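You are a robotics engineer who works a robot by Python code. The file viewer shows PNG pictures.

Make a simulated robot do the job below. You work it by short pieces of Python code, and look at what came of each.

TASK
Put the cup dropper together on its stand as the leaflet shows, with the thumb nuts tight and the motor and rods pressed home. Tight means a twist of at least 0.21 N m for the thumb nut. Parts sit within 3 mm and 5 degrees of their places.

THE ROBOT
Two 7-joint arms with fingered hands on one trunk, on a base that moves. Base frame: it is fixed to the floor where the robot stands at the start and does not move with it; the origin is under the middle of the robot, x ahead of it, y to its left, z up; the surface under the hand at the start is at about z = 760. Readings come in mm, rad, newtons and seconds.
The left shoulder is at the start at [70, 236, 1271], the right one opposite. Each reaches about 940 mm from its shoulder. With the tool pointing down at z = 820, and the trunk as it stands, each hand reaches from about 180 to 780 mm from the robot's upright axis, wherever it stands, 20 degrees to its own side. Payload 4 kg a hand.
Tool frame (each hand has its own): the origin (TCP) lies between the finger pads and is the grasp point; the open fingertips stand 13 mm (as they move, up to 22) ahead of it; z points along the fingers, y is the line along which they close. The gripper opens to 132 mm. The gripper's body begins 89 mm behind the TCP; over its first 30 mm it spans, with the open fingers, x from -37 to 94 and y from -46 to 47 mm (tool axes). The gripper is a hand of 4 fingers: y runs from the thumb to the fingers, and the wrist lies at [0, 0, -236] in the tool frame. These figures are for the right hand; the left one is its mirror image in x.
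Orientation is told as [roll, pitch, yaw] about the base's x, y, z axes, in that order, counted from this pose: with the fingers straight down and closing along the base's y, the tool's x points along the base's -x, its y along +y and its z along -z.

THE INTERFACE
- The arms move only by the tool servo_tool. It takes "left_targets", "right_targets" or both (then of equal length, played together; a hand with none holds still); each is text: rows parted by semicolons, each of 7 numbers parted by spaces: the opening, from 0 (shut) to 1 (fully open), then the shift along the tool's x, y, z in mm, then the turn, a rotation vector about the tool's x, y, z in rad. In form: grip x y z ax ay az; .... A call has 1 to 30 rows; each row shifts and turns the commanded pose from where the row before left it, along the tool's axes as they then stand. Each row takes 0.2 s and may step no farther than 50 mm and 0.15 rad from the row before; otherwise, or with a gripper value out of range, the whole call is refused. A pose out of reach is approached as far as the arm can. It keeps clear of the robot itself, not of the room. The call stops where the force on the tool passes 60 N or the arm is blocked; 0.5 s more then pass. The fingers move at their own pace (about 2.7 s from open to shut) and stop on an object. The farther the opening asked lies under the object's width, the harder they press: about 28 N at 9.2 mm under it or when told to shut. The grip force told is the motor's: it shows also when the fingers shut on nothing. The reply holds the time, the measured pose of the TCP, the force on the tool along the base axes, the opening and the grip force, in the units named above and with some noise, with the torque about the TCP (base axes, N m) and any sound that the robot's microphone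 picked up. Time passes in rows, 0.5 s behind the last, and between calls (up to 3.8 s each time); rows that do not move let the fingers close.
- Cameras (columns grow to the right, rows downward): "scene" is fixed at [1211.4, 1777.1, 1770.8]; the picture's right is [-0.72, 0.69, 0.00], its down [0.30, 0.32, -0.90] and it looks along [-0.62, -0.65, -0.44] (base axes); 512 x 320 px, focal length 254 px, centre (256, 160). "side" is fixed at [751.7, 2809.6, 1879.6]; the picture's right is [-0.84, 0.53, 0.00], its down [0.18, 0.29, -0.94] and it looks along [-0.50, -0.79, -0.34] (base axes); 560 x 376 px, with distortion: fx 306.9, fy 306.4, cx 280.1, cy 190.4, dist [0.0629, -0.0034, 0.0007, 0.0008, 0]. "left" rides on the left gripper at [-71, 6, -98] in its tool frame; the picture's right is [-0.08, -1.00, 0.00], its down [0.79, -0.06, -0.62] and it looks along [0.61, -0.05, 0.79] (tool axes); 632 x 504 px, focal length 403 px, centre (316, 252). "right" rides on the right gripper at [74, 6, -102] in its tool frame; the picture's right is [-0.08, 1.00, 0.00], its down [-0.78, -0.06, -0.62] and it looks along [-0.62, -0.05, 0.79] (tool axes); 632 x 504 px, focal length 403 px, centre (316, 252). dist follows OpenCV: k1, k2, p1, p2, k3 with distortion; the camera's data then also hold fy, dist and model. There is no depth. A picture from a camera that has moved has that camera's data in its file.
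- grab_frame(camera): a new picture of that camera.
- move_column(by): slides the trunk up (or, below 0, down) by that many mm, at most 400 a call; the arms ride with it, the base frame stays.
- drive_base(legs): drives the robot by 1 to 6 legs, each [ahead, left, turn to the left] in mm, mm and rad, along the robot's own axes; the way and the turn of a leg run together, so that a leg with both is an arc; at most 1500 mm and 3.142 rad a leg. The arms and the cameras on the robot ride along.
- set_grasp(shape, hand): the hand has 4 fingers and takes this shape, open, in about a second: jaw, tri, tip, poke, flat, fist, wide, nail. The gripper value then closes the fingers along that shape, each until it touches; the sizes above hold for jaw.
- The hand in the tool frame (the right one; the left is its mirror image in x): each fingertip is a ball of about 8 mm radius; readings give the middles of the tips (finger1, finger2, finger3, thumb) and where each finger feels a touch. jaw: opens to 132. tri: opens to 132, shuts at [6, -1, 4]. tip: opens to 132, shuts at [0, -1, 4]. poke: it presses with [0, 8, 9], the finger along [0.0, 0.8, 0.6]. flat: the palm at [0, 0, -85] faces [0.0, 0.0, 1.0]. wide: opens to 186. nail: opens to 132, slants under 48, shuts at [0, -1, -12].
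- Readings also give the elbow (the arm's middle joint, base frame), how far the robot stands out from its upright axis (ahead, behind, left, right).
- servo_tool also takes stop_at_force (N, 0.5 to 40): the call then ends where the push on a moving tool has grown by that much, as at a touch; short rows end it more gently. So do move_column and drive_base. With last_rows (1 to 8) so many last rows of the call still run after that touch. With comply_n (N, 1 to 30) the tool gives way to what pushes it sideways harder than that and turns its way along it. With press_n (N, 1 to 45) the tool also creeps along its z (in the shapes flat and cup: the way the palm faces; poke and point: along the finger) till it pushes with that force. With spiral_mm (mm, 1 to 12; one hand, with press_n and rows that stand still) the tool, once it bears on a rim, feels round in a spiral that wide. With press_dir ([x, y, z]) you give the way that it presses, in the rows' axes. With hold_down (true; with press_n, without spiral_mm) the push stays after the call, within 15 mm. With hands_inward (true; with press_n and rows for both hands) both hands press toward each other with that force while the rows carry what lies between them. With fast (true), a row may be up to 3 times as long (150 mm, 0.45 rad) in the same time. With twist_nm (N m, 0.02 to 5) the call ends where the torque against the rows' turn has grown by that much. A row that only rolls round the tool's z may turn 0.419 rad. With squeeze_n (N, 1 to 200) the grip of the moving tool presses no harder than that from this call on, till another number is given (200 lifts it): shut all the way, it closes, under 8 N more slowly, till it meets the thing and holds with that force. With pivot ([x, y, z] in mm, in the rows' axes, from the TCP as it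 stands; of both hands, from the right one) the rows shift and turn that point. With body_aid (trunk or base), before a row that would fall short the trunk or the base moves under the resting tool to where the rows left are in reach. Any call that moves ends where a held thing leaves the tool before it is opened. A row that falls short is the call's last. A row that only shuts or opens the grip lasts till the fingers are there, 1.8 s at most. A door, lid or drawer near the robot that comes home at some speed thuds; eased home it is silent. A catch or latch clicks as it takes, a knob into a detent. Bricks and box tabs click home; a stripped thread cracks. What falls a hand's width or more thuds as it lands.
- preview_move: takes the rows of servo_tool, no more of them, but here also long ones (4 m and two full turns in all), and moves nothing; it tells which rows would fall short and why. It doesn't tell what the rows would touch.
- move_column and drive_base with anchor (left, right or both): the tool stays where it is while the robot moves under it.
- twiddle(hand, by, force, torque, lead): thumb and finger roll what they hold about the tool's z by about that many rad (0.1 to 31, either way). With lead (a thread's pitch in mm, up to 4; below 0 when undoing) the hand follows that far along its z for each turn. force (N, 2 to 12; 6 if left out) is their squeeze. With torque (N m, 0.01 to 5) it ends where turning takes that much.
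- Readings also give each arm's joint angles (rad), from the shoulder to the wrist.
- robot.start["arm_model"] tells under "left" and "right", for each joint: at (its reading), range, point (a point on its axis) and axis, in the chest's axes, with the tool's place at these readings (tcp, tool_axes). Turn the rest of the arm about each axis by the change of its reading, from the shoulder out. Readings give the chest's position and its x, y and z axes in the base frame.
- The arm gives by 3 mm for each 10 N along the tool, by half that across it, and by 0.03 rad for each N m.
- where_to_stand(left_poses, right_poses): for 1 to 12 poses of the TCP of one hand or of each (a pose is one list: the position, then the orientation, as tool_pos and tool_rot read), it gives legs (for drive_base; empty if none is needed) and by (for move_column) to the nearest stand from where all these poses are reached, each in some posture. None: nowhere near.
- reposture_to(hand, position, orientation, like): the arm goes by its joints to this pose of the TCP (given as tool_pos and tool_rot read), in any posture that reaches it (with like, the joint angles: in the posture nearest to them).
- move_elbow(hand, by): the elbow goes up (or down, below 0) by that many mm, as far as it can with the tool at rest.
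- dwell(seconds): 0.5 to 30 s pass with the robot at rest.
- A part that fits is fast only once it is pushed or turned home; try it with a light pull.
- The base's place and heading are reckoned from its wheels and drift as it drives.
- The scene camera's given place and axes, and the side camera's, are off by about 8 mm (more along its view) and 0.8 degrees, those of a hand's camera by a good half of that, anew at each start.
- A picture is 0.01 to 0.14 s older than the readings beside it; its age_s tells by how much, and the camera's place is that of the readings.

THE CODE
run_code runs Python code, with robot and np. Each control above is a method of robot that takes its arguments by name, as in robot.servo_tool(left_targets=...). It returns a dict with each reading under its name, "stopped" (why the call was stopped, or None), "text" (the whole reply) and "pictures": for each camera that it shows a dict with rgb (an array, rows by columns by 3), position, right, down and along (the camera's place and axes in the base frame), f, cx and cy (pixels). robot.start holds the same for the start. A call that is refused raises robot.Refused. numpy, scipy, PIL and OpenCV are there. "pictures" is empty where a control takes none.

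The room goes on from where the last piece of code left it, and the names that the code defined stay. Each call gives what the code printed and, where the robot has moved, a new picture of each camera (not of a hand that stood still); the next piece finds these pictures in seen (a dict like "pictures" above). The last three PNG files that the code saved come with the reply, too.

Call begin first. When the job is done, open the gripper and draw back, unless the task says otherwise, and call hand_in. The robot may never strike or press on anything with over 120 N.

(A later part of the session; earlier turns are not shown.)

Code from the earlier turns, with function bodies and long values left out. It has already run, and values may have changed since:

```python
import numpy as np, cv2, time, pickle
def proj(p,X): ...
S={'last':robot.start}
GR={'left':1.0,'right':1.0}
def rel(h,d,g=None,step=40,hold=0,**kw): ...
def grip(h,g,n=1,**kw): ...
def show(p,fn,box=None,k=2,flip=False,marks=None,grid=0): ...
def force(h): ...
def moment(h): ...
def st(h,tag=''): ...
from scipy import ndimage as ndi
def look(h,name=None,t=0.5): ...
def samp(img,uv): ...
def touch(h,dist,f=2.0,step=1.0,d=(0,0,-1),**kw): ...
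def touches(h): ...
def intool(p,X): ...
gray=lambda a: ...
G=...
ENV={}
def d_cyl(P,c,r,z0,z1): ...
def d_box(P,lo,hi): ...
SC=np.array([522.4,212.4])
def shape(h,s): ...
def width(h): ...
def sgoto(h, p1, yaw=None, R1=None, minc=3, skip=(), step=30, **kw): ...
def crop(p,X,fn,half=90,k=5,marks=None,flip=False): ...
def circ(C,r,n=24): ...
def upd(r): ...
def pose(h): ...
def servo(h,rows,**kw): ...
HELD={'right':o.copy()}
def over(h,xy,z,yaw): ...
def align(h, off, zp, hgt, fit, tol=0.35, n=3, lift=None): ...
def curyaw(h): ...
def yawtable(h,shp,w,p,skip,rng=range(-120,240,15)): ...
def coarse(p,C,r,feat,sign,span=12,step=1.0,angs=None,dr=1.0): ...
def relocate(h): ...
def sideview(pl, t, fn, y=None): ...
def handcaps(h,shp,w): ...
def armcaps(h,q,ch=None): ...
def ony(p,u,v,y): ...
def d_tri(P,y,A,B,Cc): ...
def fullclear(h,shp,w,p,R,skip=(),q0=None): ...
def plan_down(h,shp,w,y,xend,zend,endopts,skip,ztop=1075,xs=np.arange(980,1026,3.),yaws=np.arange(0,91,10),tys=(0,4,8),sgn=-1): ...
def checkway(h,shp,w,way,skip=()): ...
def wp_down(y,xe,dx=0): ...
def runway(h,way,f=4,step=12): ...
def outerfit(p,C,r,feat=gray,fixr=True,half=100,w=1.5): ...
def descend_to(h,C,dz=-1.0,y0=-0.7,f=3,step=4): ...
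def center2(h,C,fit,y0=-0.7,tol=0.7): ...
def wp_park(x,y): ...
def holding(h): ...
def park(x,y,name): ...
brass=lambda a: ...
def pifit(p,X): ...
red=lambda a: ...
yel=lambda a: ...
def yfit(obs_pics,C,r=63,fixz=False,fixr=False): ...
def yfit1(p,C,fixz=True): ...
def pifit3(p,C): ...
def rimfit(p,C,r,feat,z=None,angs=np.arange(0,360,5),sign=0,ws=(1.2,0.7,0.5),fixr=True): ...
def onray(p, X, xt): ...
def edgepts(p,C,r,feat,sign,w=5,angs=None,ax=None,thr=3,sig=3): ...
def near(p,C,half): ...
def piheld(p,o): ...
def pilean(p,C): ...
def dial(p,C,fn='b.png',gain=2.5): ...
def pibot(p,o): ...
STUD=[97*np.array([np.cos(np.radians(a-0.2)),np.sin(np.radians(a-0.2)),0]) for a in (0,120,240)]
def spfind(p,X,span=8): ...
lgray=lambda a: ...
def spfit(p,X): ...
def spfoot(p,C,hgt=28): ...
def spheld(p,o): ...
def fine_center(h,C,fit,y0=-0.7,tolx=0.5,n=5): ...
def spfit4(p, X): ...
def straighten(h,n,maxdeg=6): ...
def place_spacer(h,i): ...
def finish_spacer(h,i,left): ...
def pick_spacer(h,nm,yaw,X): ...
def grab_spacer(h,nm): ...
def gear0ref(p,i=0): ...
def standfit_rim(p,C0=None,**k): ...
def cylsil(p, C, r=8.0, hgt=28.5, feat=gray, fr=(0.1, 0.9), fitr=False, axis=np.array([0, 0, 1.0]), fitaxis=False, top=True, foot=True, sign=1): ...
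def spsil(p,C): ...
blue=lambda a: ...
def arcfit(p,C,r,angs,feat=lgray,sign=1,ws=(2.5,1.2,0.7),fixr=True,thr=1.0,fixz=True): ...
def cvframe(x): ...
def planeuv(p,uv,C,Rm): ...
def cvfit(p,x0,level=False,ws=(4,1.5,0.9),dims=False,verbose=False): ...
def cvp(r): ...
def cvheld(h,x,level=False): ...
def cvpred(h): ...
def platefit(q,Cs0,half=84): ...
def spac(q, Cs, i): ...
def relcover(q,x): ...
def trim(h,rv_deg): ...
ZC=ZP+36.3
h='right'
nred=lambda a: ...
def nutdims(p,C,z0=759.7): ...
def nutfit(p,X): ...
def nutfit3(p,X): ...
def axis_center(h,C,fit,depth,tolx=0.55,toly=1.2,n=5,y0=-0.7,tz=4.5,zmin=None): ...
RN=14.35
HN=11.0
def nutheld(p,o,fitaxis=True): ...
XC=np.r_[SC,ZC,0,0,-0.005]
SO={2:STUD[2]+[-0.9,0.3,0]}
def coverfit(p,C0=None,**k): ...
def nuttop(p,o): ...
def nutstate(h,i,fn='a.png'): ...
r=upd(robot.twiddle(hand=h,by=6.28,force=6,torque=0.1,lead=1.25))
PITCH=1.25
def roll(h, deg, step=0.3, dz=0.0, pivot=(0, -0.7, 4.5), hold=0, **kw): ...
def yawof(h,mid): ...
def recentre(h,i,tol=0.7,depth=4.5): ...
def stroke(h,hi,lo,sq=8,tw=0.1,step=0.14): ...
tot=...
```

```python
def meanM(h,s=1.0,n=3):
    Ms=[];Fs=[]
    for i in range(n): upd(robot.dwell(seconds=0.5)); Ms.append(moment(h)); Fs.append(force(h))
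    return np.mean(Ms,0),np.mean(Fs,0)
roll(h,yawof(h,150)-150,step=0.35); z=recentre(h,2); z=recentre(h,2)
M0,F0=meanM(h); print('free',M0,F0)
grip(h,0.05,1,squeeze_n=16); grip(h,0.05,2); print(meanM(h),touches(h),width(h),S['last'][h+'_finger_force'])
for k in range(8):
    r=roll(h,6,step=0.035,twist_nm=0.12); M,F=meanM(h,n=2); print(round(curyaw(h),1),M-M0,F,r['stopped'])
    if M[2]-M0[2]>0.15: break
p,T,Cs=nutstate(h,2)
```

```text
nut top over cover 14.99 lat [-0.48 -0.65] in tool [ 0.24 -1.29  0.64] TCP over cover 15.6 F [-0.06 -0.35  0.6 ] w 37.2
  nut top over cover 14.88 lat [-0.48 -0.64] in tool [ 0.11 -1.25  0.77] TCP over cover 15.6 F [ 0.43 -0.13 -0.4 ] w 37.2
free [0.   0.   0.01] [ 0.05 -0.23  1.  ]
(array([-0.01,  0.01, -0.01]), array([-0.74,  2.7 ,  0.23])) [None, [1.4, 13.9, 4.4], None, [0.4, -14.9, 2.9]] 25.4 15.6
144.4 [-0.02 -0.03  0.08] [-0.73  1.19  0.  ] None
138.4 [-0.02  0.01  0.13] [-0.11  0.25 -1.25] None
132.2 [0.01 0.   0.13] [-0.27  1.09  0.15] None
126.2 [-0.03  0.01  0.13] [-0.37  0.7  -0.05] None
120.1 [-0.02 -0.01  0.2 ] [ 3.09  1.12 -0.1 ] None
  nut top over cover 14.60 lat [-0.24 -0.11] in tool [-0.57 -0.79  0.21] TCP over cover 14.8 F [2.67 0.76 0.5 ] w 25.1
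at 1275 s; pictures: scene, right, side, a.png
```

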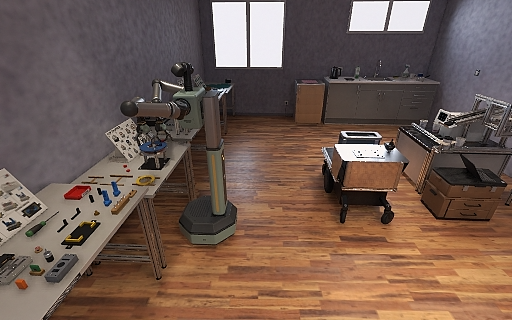

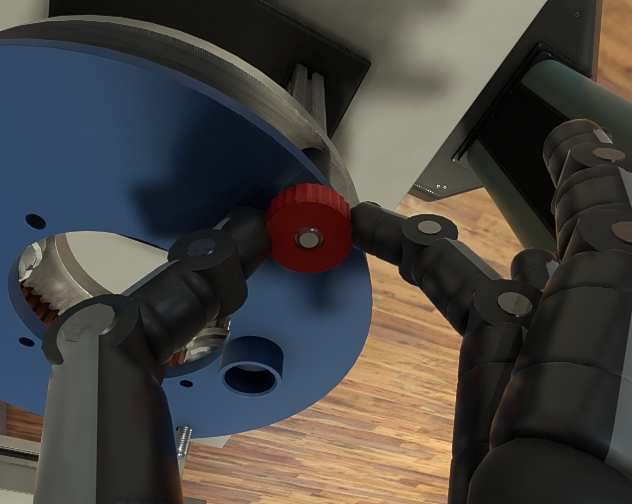

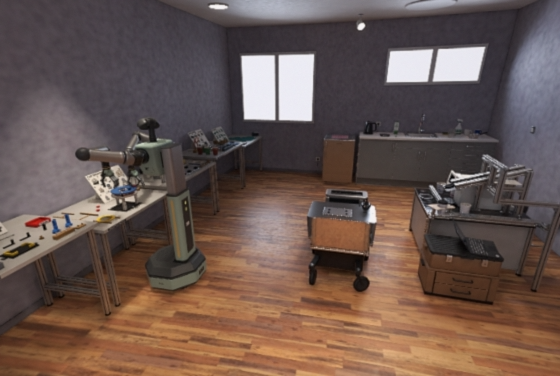

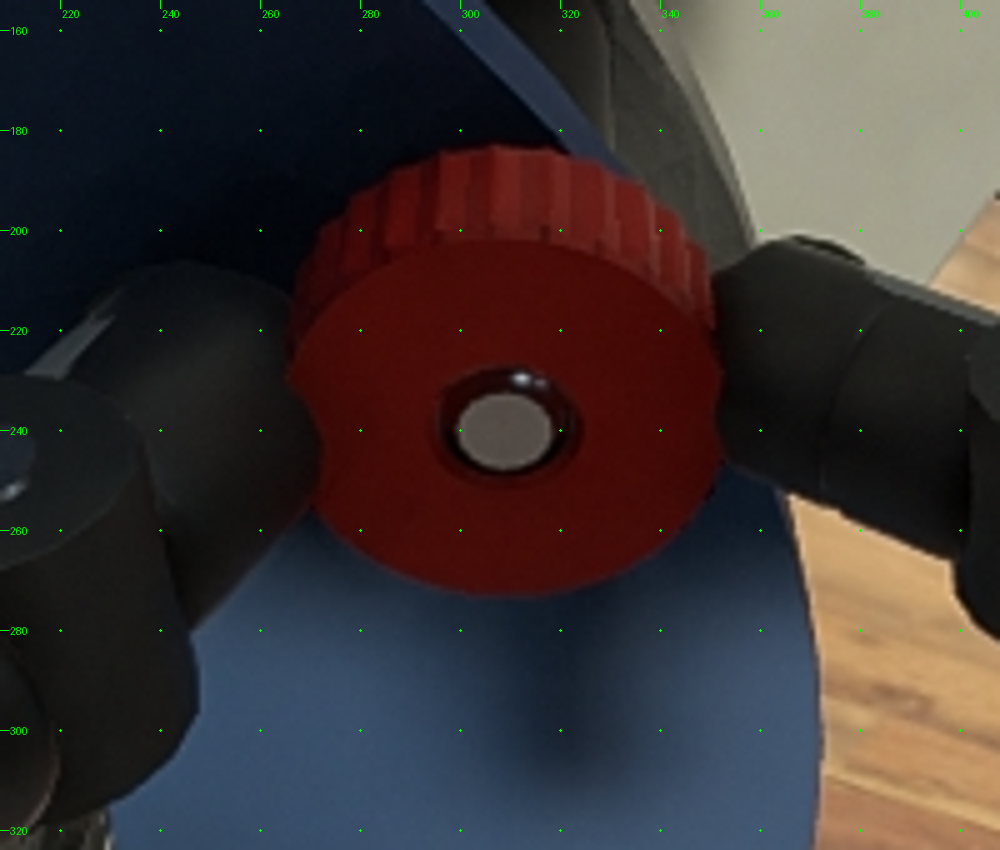

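```python
def knurl(p,T):
    # phase of the knurl ribs on the near side (world angle), strongest harmonic
    a=np.radians(near(p,T,48)[0]+np.arange(0,96,0.25)); img=gray(p['rgb'].astype(float))
    P_=np.array([[T+[14.3*np.cos(x),14.3*np.sin(x),-dz] for x in a] for dz in(3,4.5,6,7.5)]); s=samp(img,proj(p,P_)).mean(0); s=(s-ndi.gaussian_filter1d(s,40))*np.hanning(len(s))
    zs={n:(s*np.exp(1j*n*a)).sum() for n in (20,24,28,30,32,36)}; return {n:(round(abs(z)),round(np.degrees(np.angle(z))/n%(360/n),1)) for n,z in zs.items()}
print(knurl(p,T))
grip(h,0.05,3,squeeze_n=22)
for k in range(10):
    r=roll(h,4.5,step=0.027,twist_nm=0.12); M,F=meanM(h,n=3); p=look(h); print(round(curyaw(h),1),M-M0,F,r['stopped'],knurl(p,T)[24],S['last'].get('sound'))
    if M[2]-M0[2]>0.295 or curyaw(h)<76: break
print(r['text'][-300:])
p,T,Cs=nutstate(h,2)
```

```text
{20: (190, np.float64(4.3)), 24: (491, np.float64(9.3)), 28: (493, np.float64(11.7)), 30: (281, np.float64(6.6)), 32: (78, np.float64(2.4)), 36: (40, np.float64(9.3))}
115.6 [-0.    0.02  0.18] [0.96 2.68 0.23] None (443, np.float64(4.7)) None
111.6 [-0.04  0.01  0.19] [-0.16 -2.76 -0.8 ] None (326, np.float64(2.8)) None
106.8 [-0.04  0.03  0.19] [ 0.68 -3.38 -0.2 ] None (238, np.float64(13.6)) None
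102.6 [-0.03  0.    0.25] [ 0.99 -2.48  0.43] None (231, np.float64(10.3)) None
98.3 [-0.03  0.04  0.24] [ 0.05 -2.4  -0.27] None (202, np.float64(6.0)) None
93.6 [-0.02  0.03  0.27] [ 0.24 -1.24 -0.2 ] None (115, np.float64(1.8)) None
88.9 [0.   0.07 0.29] [ 2.66 -0.98 -0.57] None (158, np.float64(13.2)) None
84.4 [-0.02  0.03  0.28] [ 0.48 -2.77 -0.43] None (107, np.float64(6.1)) None
80.0 [-0.03  0.03  0.31] [ 2.98 -0.5   0.07] None (134, np.float64(2.0)) None
turn about the tool's z of: [2.443, -3.665]
trunk travel left (down, up): [-762.0, 178.0]
robot x, y, heading: [205.1, 6.8, -0.802]
stands out: [484.0, 288.0, 590.0, 360.0]
chest position: [204.2, 4.1, 1282.9]
chest axes: [[0.6964, -0.7177, -0.0034], [0.7177, 0.6964, -0.001], [0.0031, -0.0018, 1.0]]
  nut top over cover 14.97 lat [ 0.47 -0.13] in tool [-0.04 -0.76  0.22] TCP over cover 15.2 F [ 1.63 -0.32  0.3 ] w 24.3
at 1303 s; pictures: scene, right, side, a.png
```

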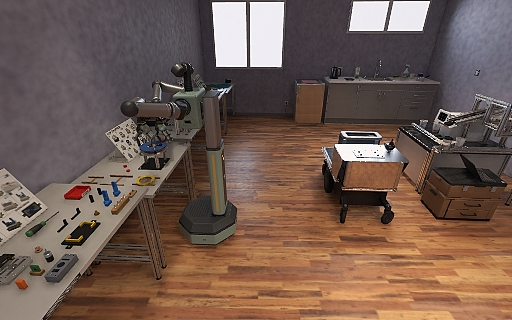

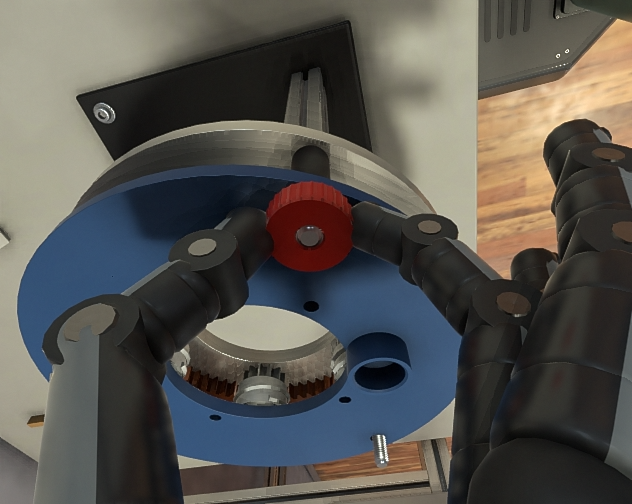

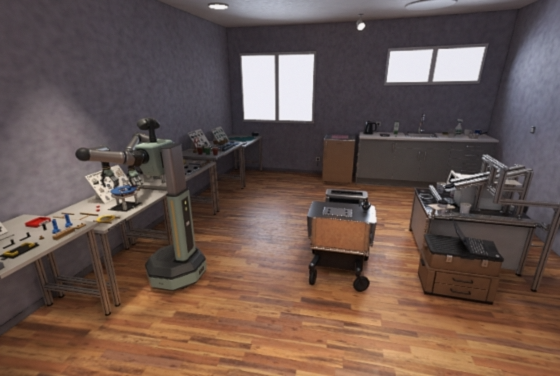

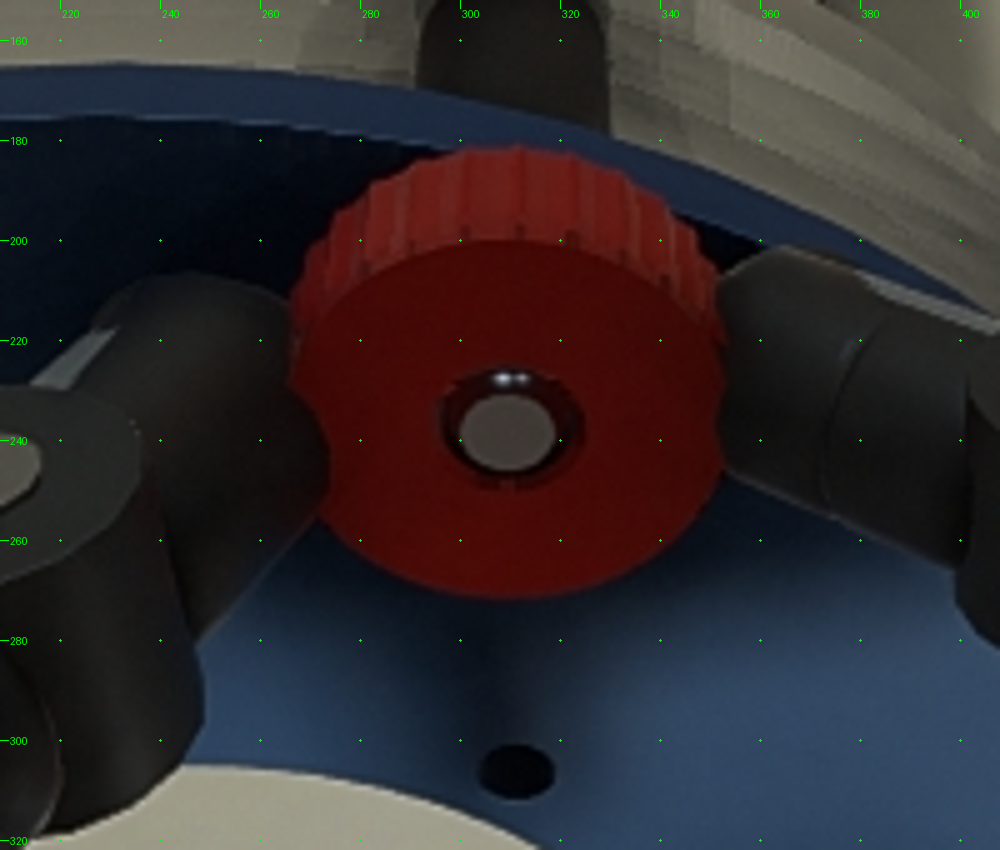

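```python
print(touches(h),meanM(h,n=4))
grip(h,37/132,1); grip(h,37/132,2); print(meanM(h))
rel(h,[0,0,45],step=8,stop_at_force=4)
ENV['nut2']=(d_cyl,SC+STUD[2][:2],14.5,ZC,ZC+17)
sgoto(h,[560,-30,1010],80,step=25)
h='left'; shape(h,'tip'); grip(h,40/132,1)
ENV['cvrest']=(d_box,(617,437,760),(802,585,777))
for nm in ('nutA','nutB'): print(nm,yawtable(h,'tip+',40,G[nm]*[1,1,0]+[0,0,775],(nm,'table'),range(-30,290,15)))
for i in (0,1): print(i,yawtable(h,'tip+',30,np.r_[SC,ZC+15]+STUD[i],('stud%d'%i,'cover'),range(-30,290,15)))
```

```text
[None, [-1.5, 12.9, 4.5], None, [0.8, -15.0, 2.2]] (array([-0.  ,  0.02,  0.34]), array([ 2.71, -0.39,  0.05]))
(array([-0.01, -0.02,  0.  ]), array([0.61, 0.11, 0.07]))
nutA [(-30, 30), (-15, 36), (0, 18), (15, -2), (30, -8), (45, -3), (60, -8), (75, 10), (90, 28), (105, 36), (120, 33), (135, 39), (150, 26), (165, 9), (180, -8), (195, -9), (210, -10), (225, -5), (240, 15), (255, 35), (270, 48), (285, 29)]
nutB [(-30, -9), (-15, -10), (0, -9), (15, -10), (30, -9), (45, -9), (60, 1), (75, 22), (90, 32), (105, 16), (120, 11), (135, 13), (150, 13), (165, 25), (180, 18), (195, -2), (210, -8), (225, -3), (240, -8), (255, 10), (270, 28), (285, 19)]
0 [(-30, 14), (-15, 14), (0, 14), (15, 14), (30, 9), (45, 10), (60, 10), (75, 9), (90, 9), (105, 9), (120, 10), (135, 10), (150, 10), (165, 14), (180, 14), (195, 14), (210, 14), (225, 11), (240, 10), (255, 9), (270, 9), (285, 9)]
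1 [(-30, 13), (-15, 11), (0, 11), (15, 11), (30, 14), (45, 14), (60, 14), (75, 14), (90, 14), (105, 14), (120, 14), (135, 4), (150, -13), (165, -7), (180, -8), (195, -12), (210, 6), (225, 9), (240, 9), (255, 9), (270, 9), (285, 11)]
at 1317 s; pictures: scene, right, left, side
```

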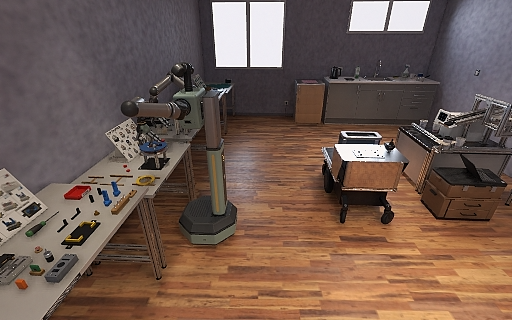

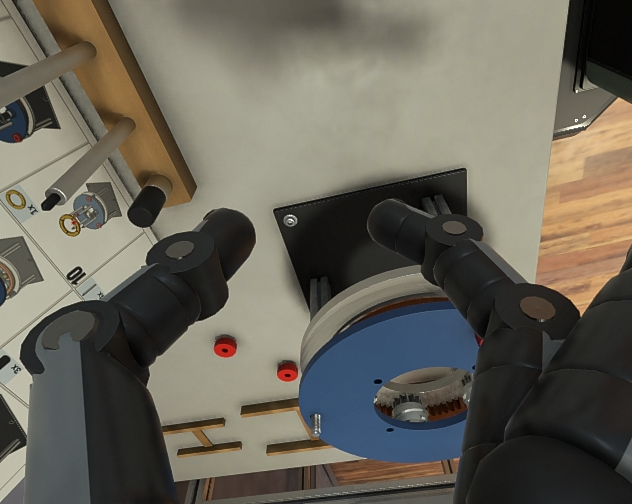

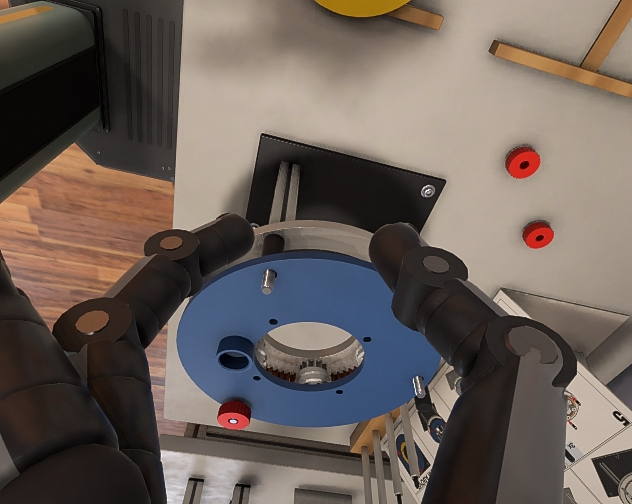

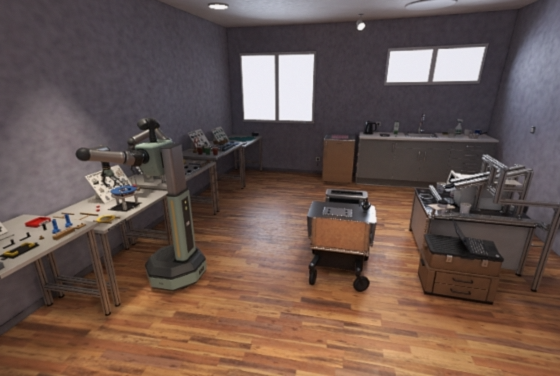

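```python
ZN=774.5
def pick_nut(h,nm,yaw):
    X=G[nm].copy(); X[2]=ZN
    sgoto(h,[X[0],X[1],1000],yaw,step=30); sgoto(h,[X[0],X[1],800],yaw,step=20)
    p=look(h); C,sc=coarse(p,X,RN,nred,-1,span=8,step=0.5,angs=near(p,X,75)+180); C,e=nutfit(p,C); print(C,sc,e,nutfit3(p,C))
    if np.hypot(*(C-X)[:2])>7 or e>0.2: crop(p,C,'a.png',marks=circ(C,RN,12)); raise RuntimeError('not found')
    descend_to(h,C,dz=8); p=look(h); C,e=nutfit(p,C); print(C,e,nutfit3(p,C))
    descend_to(h,C,dz=1.0,step=1.5); st(h)
    p=look(h); C,e=nutfit(p,C); C3,e3=nutfit3(p,C); print(C,e,intool(p,C),C3,e3,intool(p,C3)); crop(p,C,'a.png',half=100,k=4,marks=circ(C,RN,12)); return p,C3
p,C=pick_nut(h,'nutB',90)
```

```text
[696.75 359.85 774.5 ] 25.0 0.07 (array([696.34, 361.82, 777.18]), (0.44, 71))
[697.39 360.   774.5 ] 0.04 (array([696.82, 360.38, 775.03]), (0.37, 70))
 l t 1327.2 p [696.6 360.2 775.4] rpy(deg) [ 0.   0.3 90. ] F [-0.1 -0.1 -0.1] M [ 0.02 -0.01  0.  ] w 39.9 ff 0.0 stop None
[698.6  358.75 774.5 ] 0.08 [ 1.44 -2.01  0.9 ] [697.96 360.14 776.07] (0.33, 67) [ 0.05 -1.38 -0.67]
at 1328 s; pictures: scene, left, side, a.png
```

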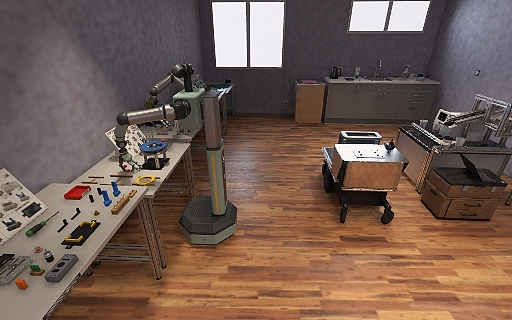

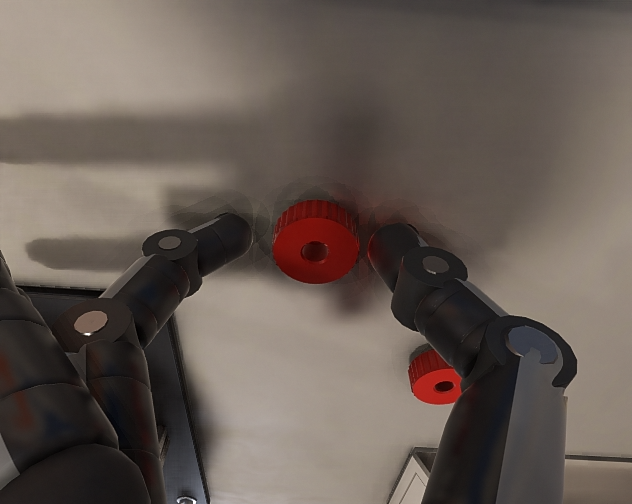

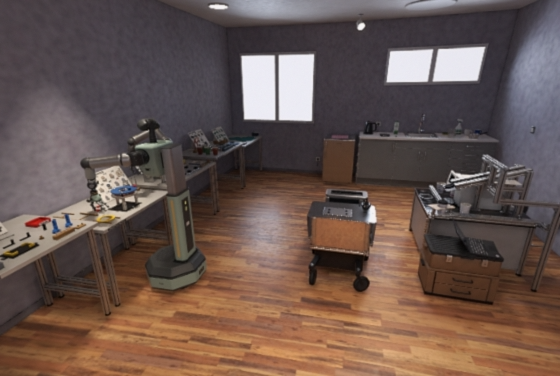

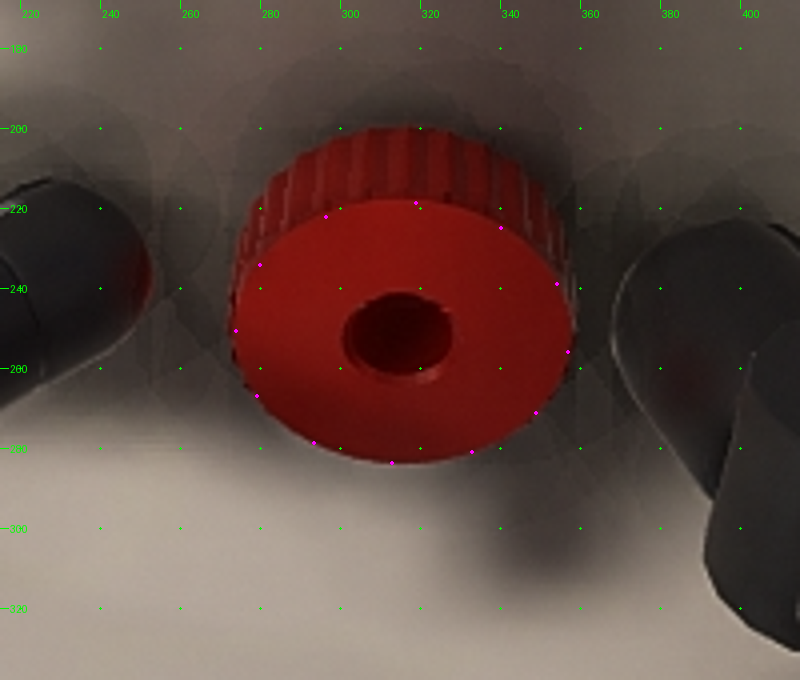

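```python
def grab_nut(h,nm,C,p):
    o0=intool(p,C); grip(h,0.12,4,squeeze_n=6.5); print(width(h),touches(h))
    rel(h,[0,0,24],step=6); p=look(h); o,e,C=nuttop(p,o0); HELD[h]=o; print(o,touches(h)); ENV.pop(nm)
def over_stud(h,i,yaw):
    p0,_=pose(h); sgoto(h,[p0[0],p0[1],992],step=20,minc=0)
    sgoto(h,over(h,SC+STUD[i][:2],992,yaw),yaw,step=25)
    p=look(h); o,e,C=nuttop(p,HELD[h]); print(o,touches(h))
    rr=cvfit(p,XC,level=True,ws=(5,2.5,1.5,0.9),verbose=True); print(cvp(rr)); X=rr[0][:3]+STUD[i]
    show(p,'a.png',k=2,marks=proj(p,circ(X+[0,0,16.7],3,8)))
    crop(p,X+[0,0,10],'b.png',half=45,k=9,marks=np.vstack([circ(X,4.65,8),circ(X+[0,0,16.7],3,8)])); return p,X
grab_nut(h,'nutB',C,p); p,X=over_stud(h,1,90)
```

```text
25.0 [None, [0.3, 13.0, 5.4], None, [-0.1, -15.1, 3.0]]
   lean [0.5 0.9] 0.03 0.09 27
[ 0.31 -0.78 -0.67] [None, [0.1, 13.1, 5.2], None, [-0.7, -14.6, 2.4]]
   lean [ 0.4 -1.7] 0.03 0.04 28
[ 0.35 -0.65 -0.67] [None, [0.1, 13.2, 5.3], None, [0.2, -15.2, 3.2]]
    O [0 0 0] 80 107.69
    O [ 0.  0. -8.] 42 107.72
    I [0 0 0] 24 45.99
    I [ 0.  0. -8.] 31 46.36
    h [37.5 37.5  0. ] 30 3.31
    h [-37.5 -37.5   0. ] 30 3.26
C [522.38 213.14 932.42] tilt [ 0. -0.] ang -0.66  (0.15, 'OOIIhh', 237)
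at 1337 s; pictures: scene, left, side, a.png, b.png
```

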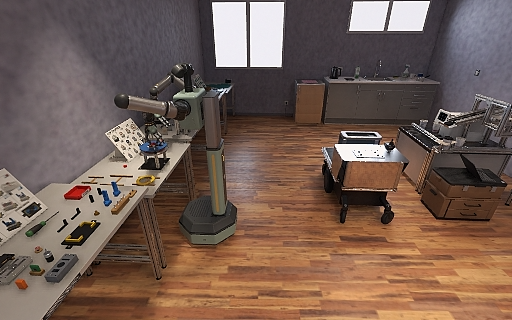

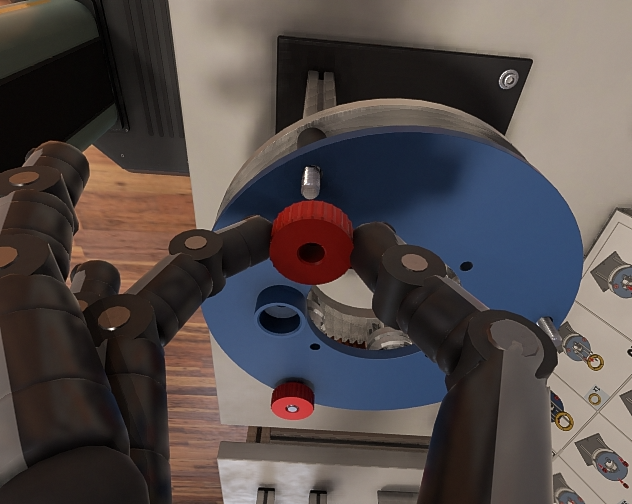

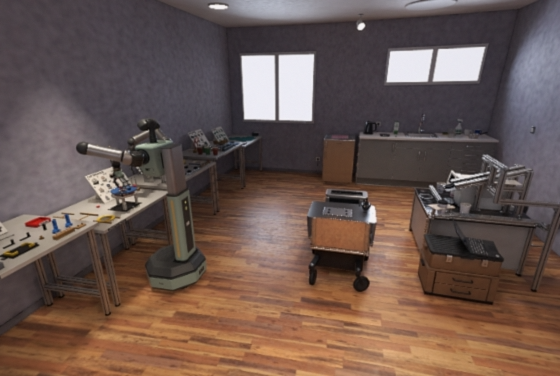

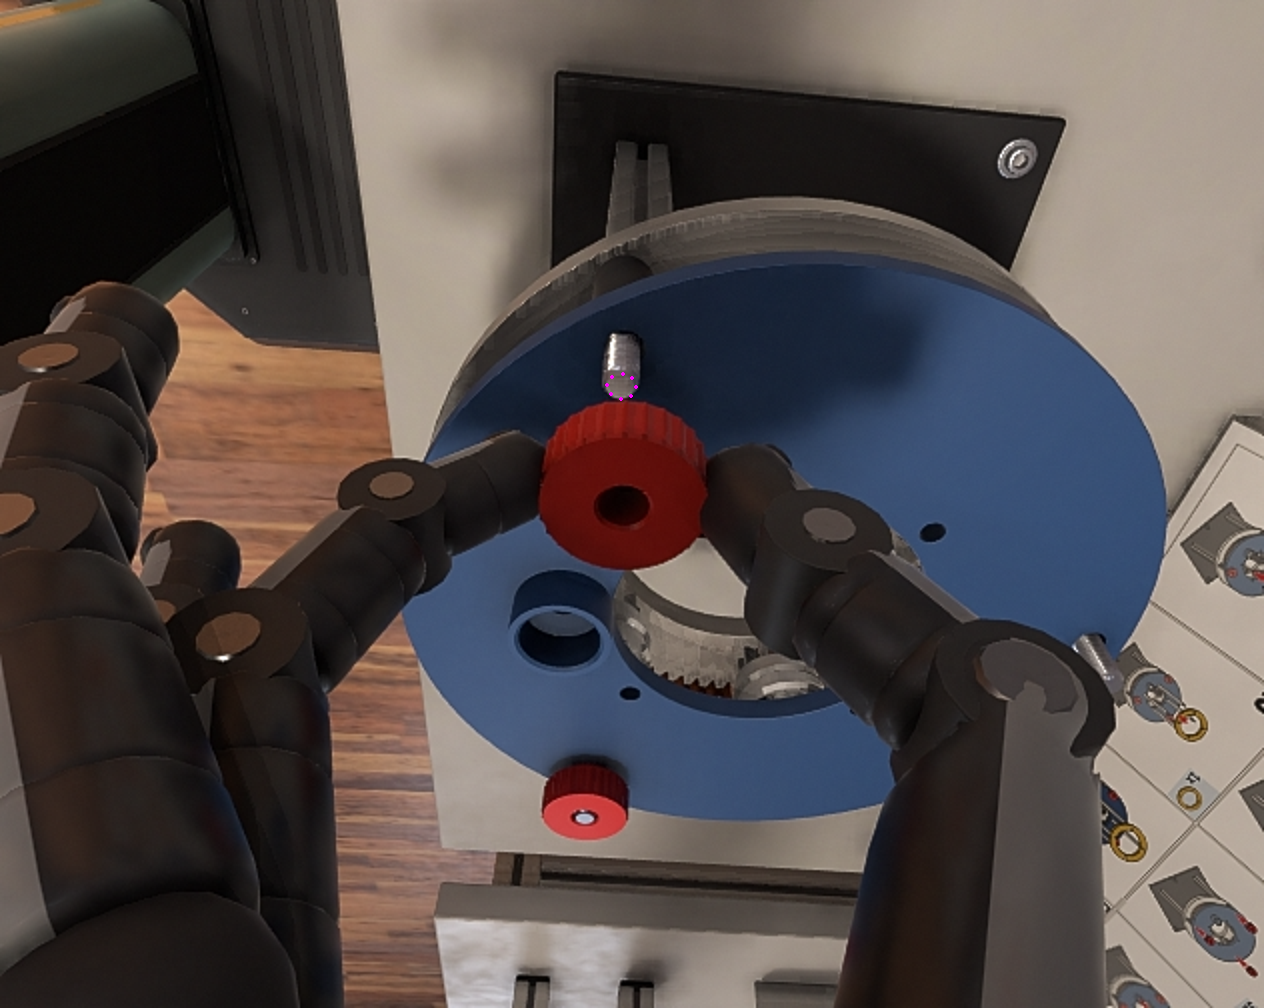

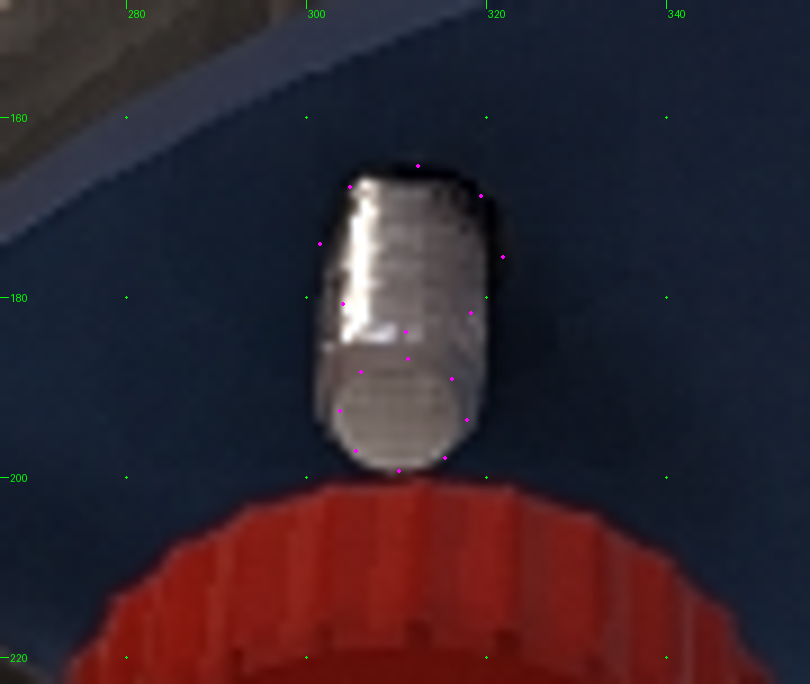

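```python
SO[1]=STUD[1]+[-0.3,0,0]
def start_nut(h,i):
    p,Cs,d,gap=align(h,SO[i],16.7,14.5,nuttop,n=1,tol=0.6)
    rel(h,[0,0,-(gap-2.5)],step=5)
    p,Cs,d,gap=align(h,SO[i],16.7,14.5,nuttop,tol=0.5,n=4)
    r=touch(h,gap+12,f=2.0,step=0.8); st(h)
    return nutstate(h,i)
p,T,Cs=start_nut(h,1); print(touches(h))
```

```text
lean [ 0.3 -1.7] 0.02 0.04 28
  stand [522.2  213.05 932.42] 0.16 239 held [ 0.35 -0.65 -0.67] 0.02 d [-1.85 -0.66] gap 27.4
   lean [ 0.2 -1.6] 0.03 0.06 28
  stand [523.17 213.13 931.91] 0.16 253 held [ 0.34 -0.64 -0.67] 0.03 d [ 0.8 -0.4] gap 28.2
   lean [ 1.1 -2.8] 0.04 0.1 26
  stand [524.02 214.2  932.57] 0.17 215 held [ 0.45 -0.77 -0.67] 0.04 d [2.25 1.  ] gap 1.9
   lean [ 1.2 -2.7] 0.03 0.07 26
  stand [523.31 213.98 932.18] 0.16 218 held [ 0.43 -0.76 -0.67] 0.03 d [-0.26 -0.28] gap 2.5
 l t 1345.7 p [474.  298.2 950.8] rpy(deg) [ 0.3 -0.2 90.1] F [-1.7  0.2  0. ] M [-0.04  0.01 -0.03] w 24.6 ff 6.2 stop None
  nut top over cover 20.83 lat [0.04 0.  ] in tool [-0.54 -0.36 -1.7 ] TCP over cover 19.1 F [-0.72  0.69  0.7 ] w 24.6
[None, [0.2, 12.9, 5.3], None, [0.3, -13.6, 3.0]]
at 1346 s; pictures: scene, left, side, a.png
```

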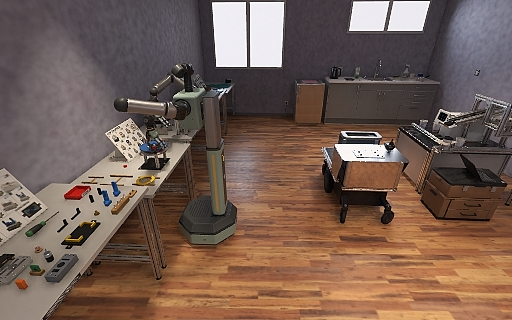

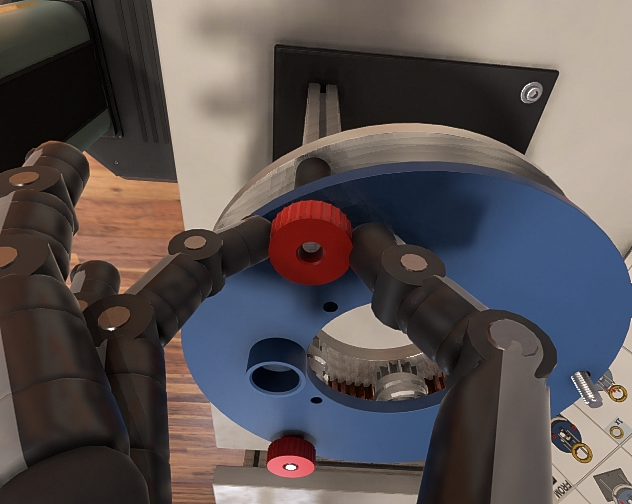

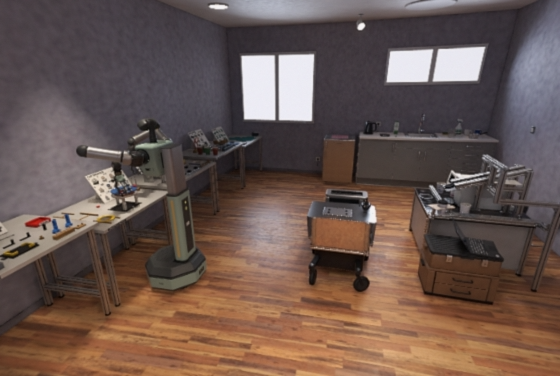

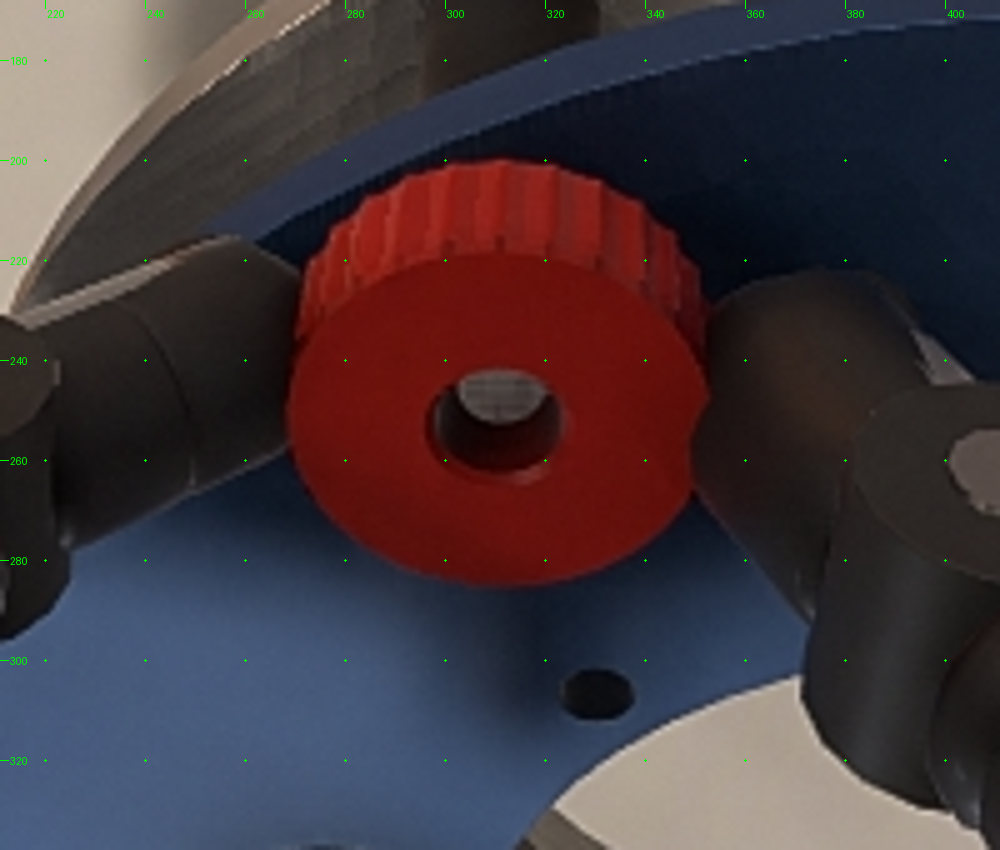

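```python
r=touch(h,2.5,f=1.5,step=0.6); st(h); nutstate(h,1,None)
r=roll(h,110,step=0.14,dz=0.4,twist_nm=0.1); st(h); grip(h,37/132,1); grip(h,37/132,2)
tot=110
def rundown(h,i,hi,lo,n=14):
    tot=0
    for k in range(n):
        roll(h,yawof(h,(hi+lo)/2)-90 if i==1 else yawof(h,(hi+lo)/2)-hi+40,step=0.35)
        z=recentre(h,i); s_,dn=stroke(h,hi,lo,tw=0.09); tot+=dn
        if s_: break
    return tot
tot+=rundown(h,1,118,-22); print(tot)
p,T,Cs=nutstate(h,1)
```

```text
STOP: stopped in row 2 (left hand): the force on the tool changed by as much
 l t 1347.1 p [473.1 296.7 950.8] rpy(deg) [ 0.3 -0.2 90.1] F [-0.4 -1.1  1. ] M [ 0.03  0.   -0.01] w 24.6 ff 6.1 stop stopped in row 2 (left hand): the force on the tool changed by as much as was asked; the commanded pose now lies on the row's line, as far along as the tool got
  nut top over cover 20.59 lat [0.44 0.01] in tool [-0.   -0.42 -1.65] TCP over cover 18.9 F [-0.9  -1.08  1.3 ] w 24.6
 l t 1350.8 p [476.2 298.7 951.8] rpy(deg) [ -0.1   0.2 -20.5] F [-2.2 -0.5  0.2] M [-0.    0.03  0.04] w 24.4 ff 6.4 stop None
  nut top over cover 20.48 lat [0.28 0.01] in tool [ 0.53 -0.49 -0.96] TCP over cover 19.5 F [0.9  0.94 0.1 ] w 36.7
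 stroke 140 deg F grip [-0.36  0.49 -0.3 ] F [-0.6  -1.64  1.1 ] M [0.01 0.01 0.01] w 23.0 
  nut top over cover 19.91 lat [0.35 0.01] in tool [ 0.31  0.56 -0.77] TCP over cover 19.1 F [ 0.51 -0.63  0.5 ] w 36.3
 stroke 140 deg F grip [-0.52  1.19  0.1 ] F [ 3.06 -0.86 -0.5 ] M [ 0.04 -0.04  0.01] w 24.5 
  nut top over cover 19.58 lat [0.25 0.01] in tool [-0.49 -1.22  1.05] TCP over cover 20.6 F [ 0.27  0.71 -0.8 ] w 37.2
 stroke 139 deg F grip [ 0.91  0.51 -0.1 ] F [0.95 1.72 0.5 ] M [0.03 0.   0.05] w 24.2 
  nut top over cover 19.21 lat [0.18 0.01] in tool [-0.48 -0.43  0.12] TCP over cover 19.3 F [ 0.08 -0.21 -0.5 ] w 36.8
 stroke 140 deg F grip [-0.29  0.28  0.3 ] F [ 0.26 -2.19 -0.8 ] M [-0.04  0.02  0.02] w 24.8 
  nut top over cover 18.62 lat [0.27 0.01] in tool [ 0.54 -1.7   0.79] TCP over cover 19.4 F [-0.09  0.78 -1.2 ] w 36.5
 stroke 140 deg F grip [ 0.12  0.85 -0.1 ] F [-1.83 -0.6   1.3 ] M [ 0.04 -0.01  0.02] w 24.7 
  nut top over cover 18.00 lat [0.52 0.01] in tool [-0.37  1.23  0.84] TCP over cover 18.8 F [-0.26 -1.28 -0.8 ] w 37.2
 stroke 140 deg F grip [ 0.58 -0.55 -0.1 ] F [1.84 0.18 1.4 ] M [0.06 0.01 0.03] w 26.0 
  nut top over cover 17.75 lat [0.46 0.02] in tool [ 0.21 -1.89 -0.08] TCP over cover 17.7 F [0.21 0.22 0.6 ] w 37.6
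 stroke 140 deg F grip [ 0.33  0.93 -0.2 ] F [-1.06 -0.23  0.5 ] M [-0.    0.04  0.03] w 23.2 
  nut top over cover 17.52 lat [0.33 0.01] in tool [-0.68 -0.76 -0.1 ] TCP over cover 17.4 F [0.56 0.44 0.3 ] w 36.4
 stroke 140 deg F grip [0.  0.  0.4] F [-2.82 -0.34 -0.2 ] M [-0.01  0.01  0.04] w 22.0 
  nut top over cover 16.91 lat [0.44 0.01] in tool [-0.2   0.25  0.4 ] TCP over cover 17.3 F [-0.23  1.06  0.3 ] w 36.1
 stroke 140 deg F grip [-0.72  0.69 -0.1 ] F [0.34 0.64 0.5 ] M [-0.01 -0.    0.05] w 24.4 
  nut top over cover 16.48 lat [0.2  0.01] in tool [ 0.11 -0.83  0.96] TCP over cover 17.4 F [ 0.36 -0.2  -0.4 ] w 36.8
  STOP: stopped in row 7 (left hand): the torque grew by the amount asked; the
 stroke 47 deg F grip [ 0.78 -0.05 -0.4 ] F [-0.35 -0.36 -0.6 ] M [-0.02  0.02  0.02] w 22.3 STOP
1418.8647871968526
  nut top over cover 16.30 lat [ 0.35 -0.11] in tool [ 0.02 -0.36  0.21] TCP over cover 16.5 F [ 0.35  0.08 -0.1 ] w 36.1
at 1467 s; pictures: scene, left, side, a.png
```

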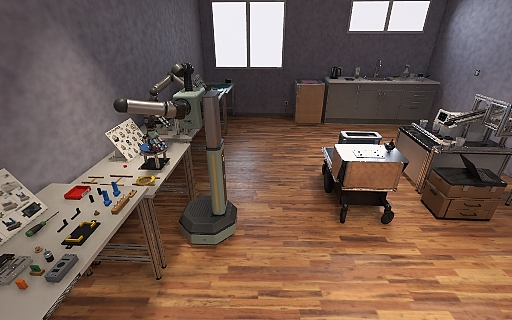

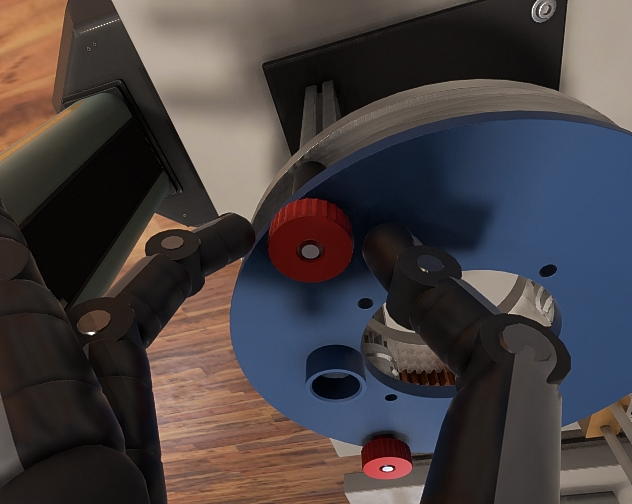

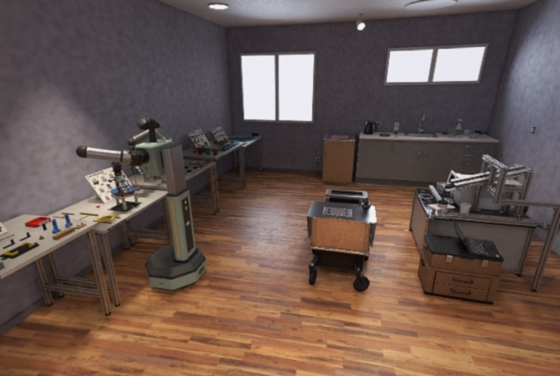

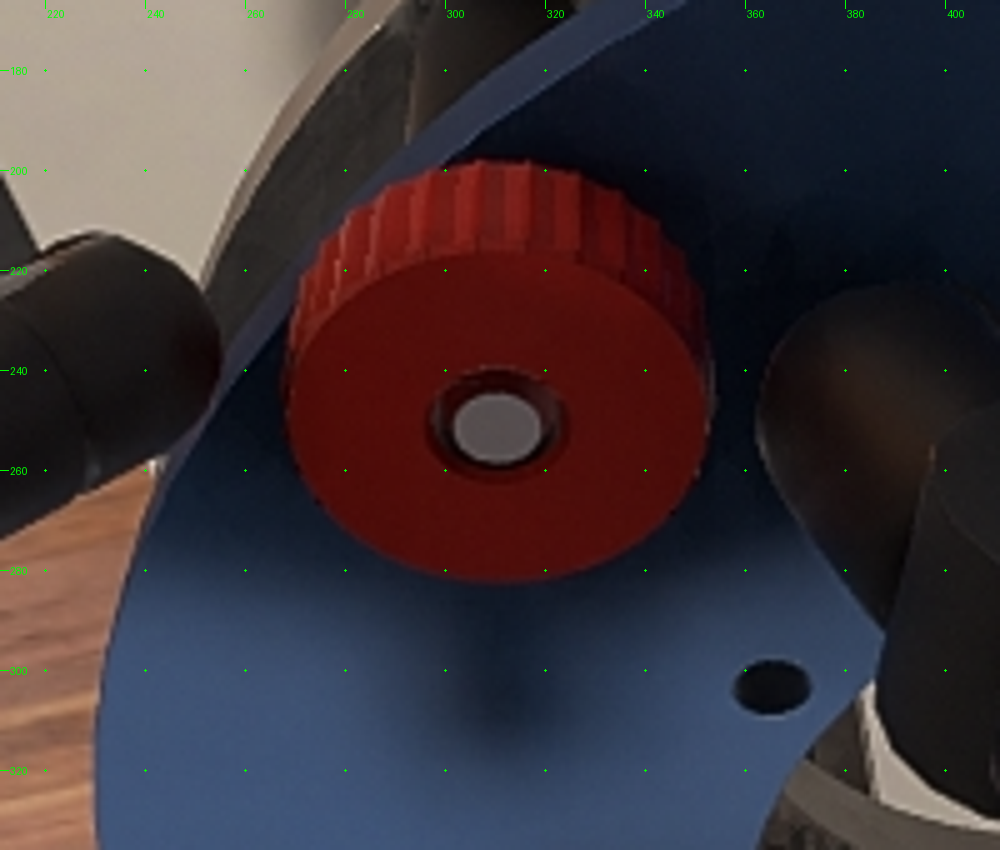

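```python
def tighten(h,i,hi,lo,goal=0.30,maxs=3):
    mid=(hi+lo)/2
    for s_ in range(maxs):
        roll(h,yawof(h,mid)-(hi-28),step=0.35); recentre(h,i); recentre(h,i); roll(h,-28,step=0.35)
        M0,F0=meanM(h); grip(h,0.05,1,squeeze_n=20); grip(h,0.05,2); m=0
        while yawof(h,mid)>lo+3:
            stp=min(20 if m<0.1 else (10 if m<0.22 else 5),yawof(h,mid)-lo)
            r=roll(h,stp,step=0.06 if stp>10 else 0.035,twist_nm=0.22,dz=stp/360*1.15); M,F=meanM(h,n=2 if m<0.22 else 3); m=M[2]-M0[2]
            print('  yaw %.0f'%yawof(h,mid),'Mz %.3f'%m,F.round(1),r['stopped'] or '', [l for l in r['text'].split('\n') if 'sound' in l])
            if m>goal-0.01:
                M,F=meanM(h,n=4); m=M[2]-M0[2]; print('  check %.3f'%m,touches(h))
                if m>goal-0.01: break
        grip(h,37/132,1); grip(h,37/132,2)
        if m>goal-0.01: return m
    return m
print(tighten(h,1,118,-22)); roll(h,yawof(h,50)-90,step=0.35); p,T,Cs=nutstate(h,1)
```

```text
nut top over cover 16.42 lat [0.31 0.01] in tool [-0.6  -1.04 -0.23] TCP over cover 16.2 F [-0.07  0.07 -0.7 ] w 36.1
  nut top over cover 16.54 lat [0.27 0.01] in tool [-0.66 -1.   -0.29] TCP over cover 16.3 F [ 0.23 -0.63 -0.3 ] w 36.1
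  yaw 98 Mz 0.192 [ 2.2 -0.1  0.1]  []
  yaw 88 Mz 0.192 [-0.5 -2.4 -1. ]  []
  yaw 78 Mz 0.267 [ 2.6 -0.1 -0.2]  []
  yaw 74 Mz 0.307 [ 2.8 -0.8  0. ]  []
  check 0.284 [None, [0.1, 13.5, 4.9], None, [0.7, -14.2, 3.9]]
  yaw 68 Mz 0.303 [ 3.1 -1.8 -2.6]  []
  check 0.282 [None, [-0.3, 13.6, 5.8], None, [1.7, -13.5, 2.6]]
  yaw 63 Mz 0.313 [ 3.1 -0.4 -2.1]  []
  check 0.297 [None, [-1.6, 13.9, 4.9], None, [1.1, -13.6, 3.4]]
0.2966666666666667
  nut top over cover 16.31 lat [0.4  0.02] in tool [ 0.32 -0.75  0.68] TCP over cover 17.0 F [-0.36  0.2   0.5 ] w 36.3
at 1500 s; pictures: scene, left, side, a.png
```

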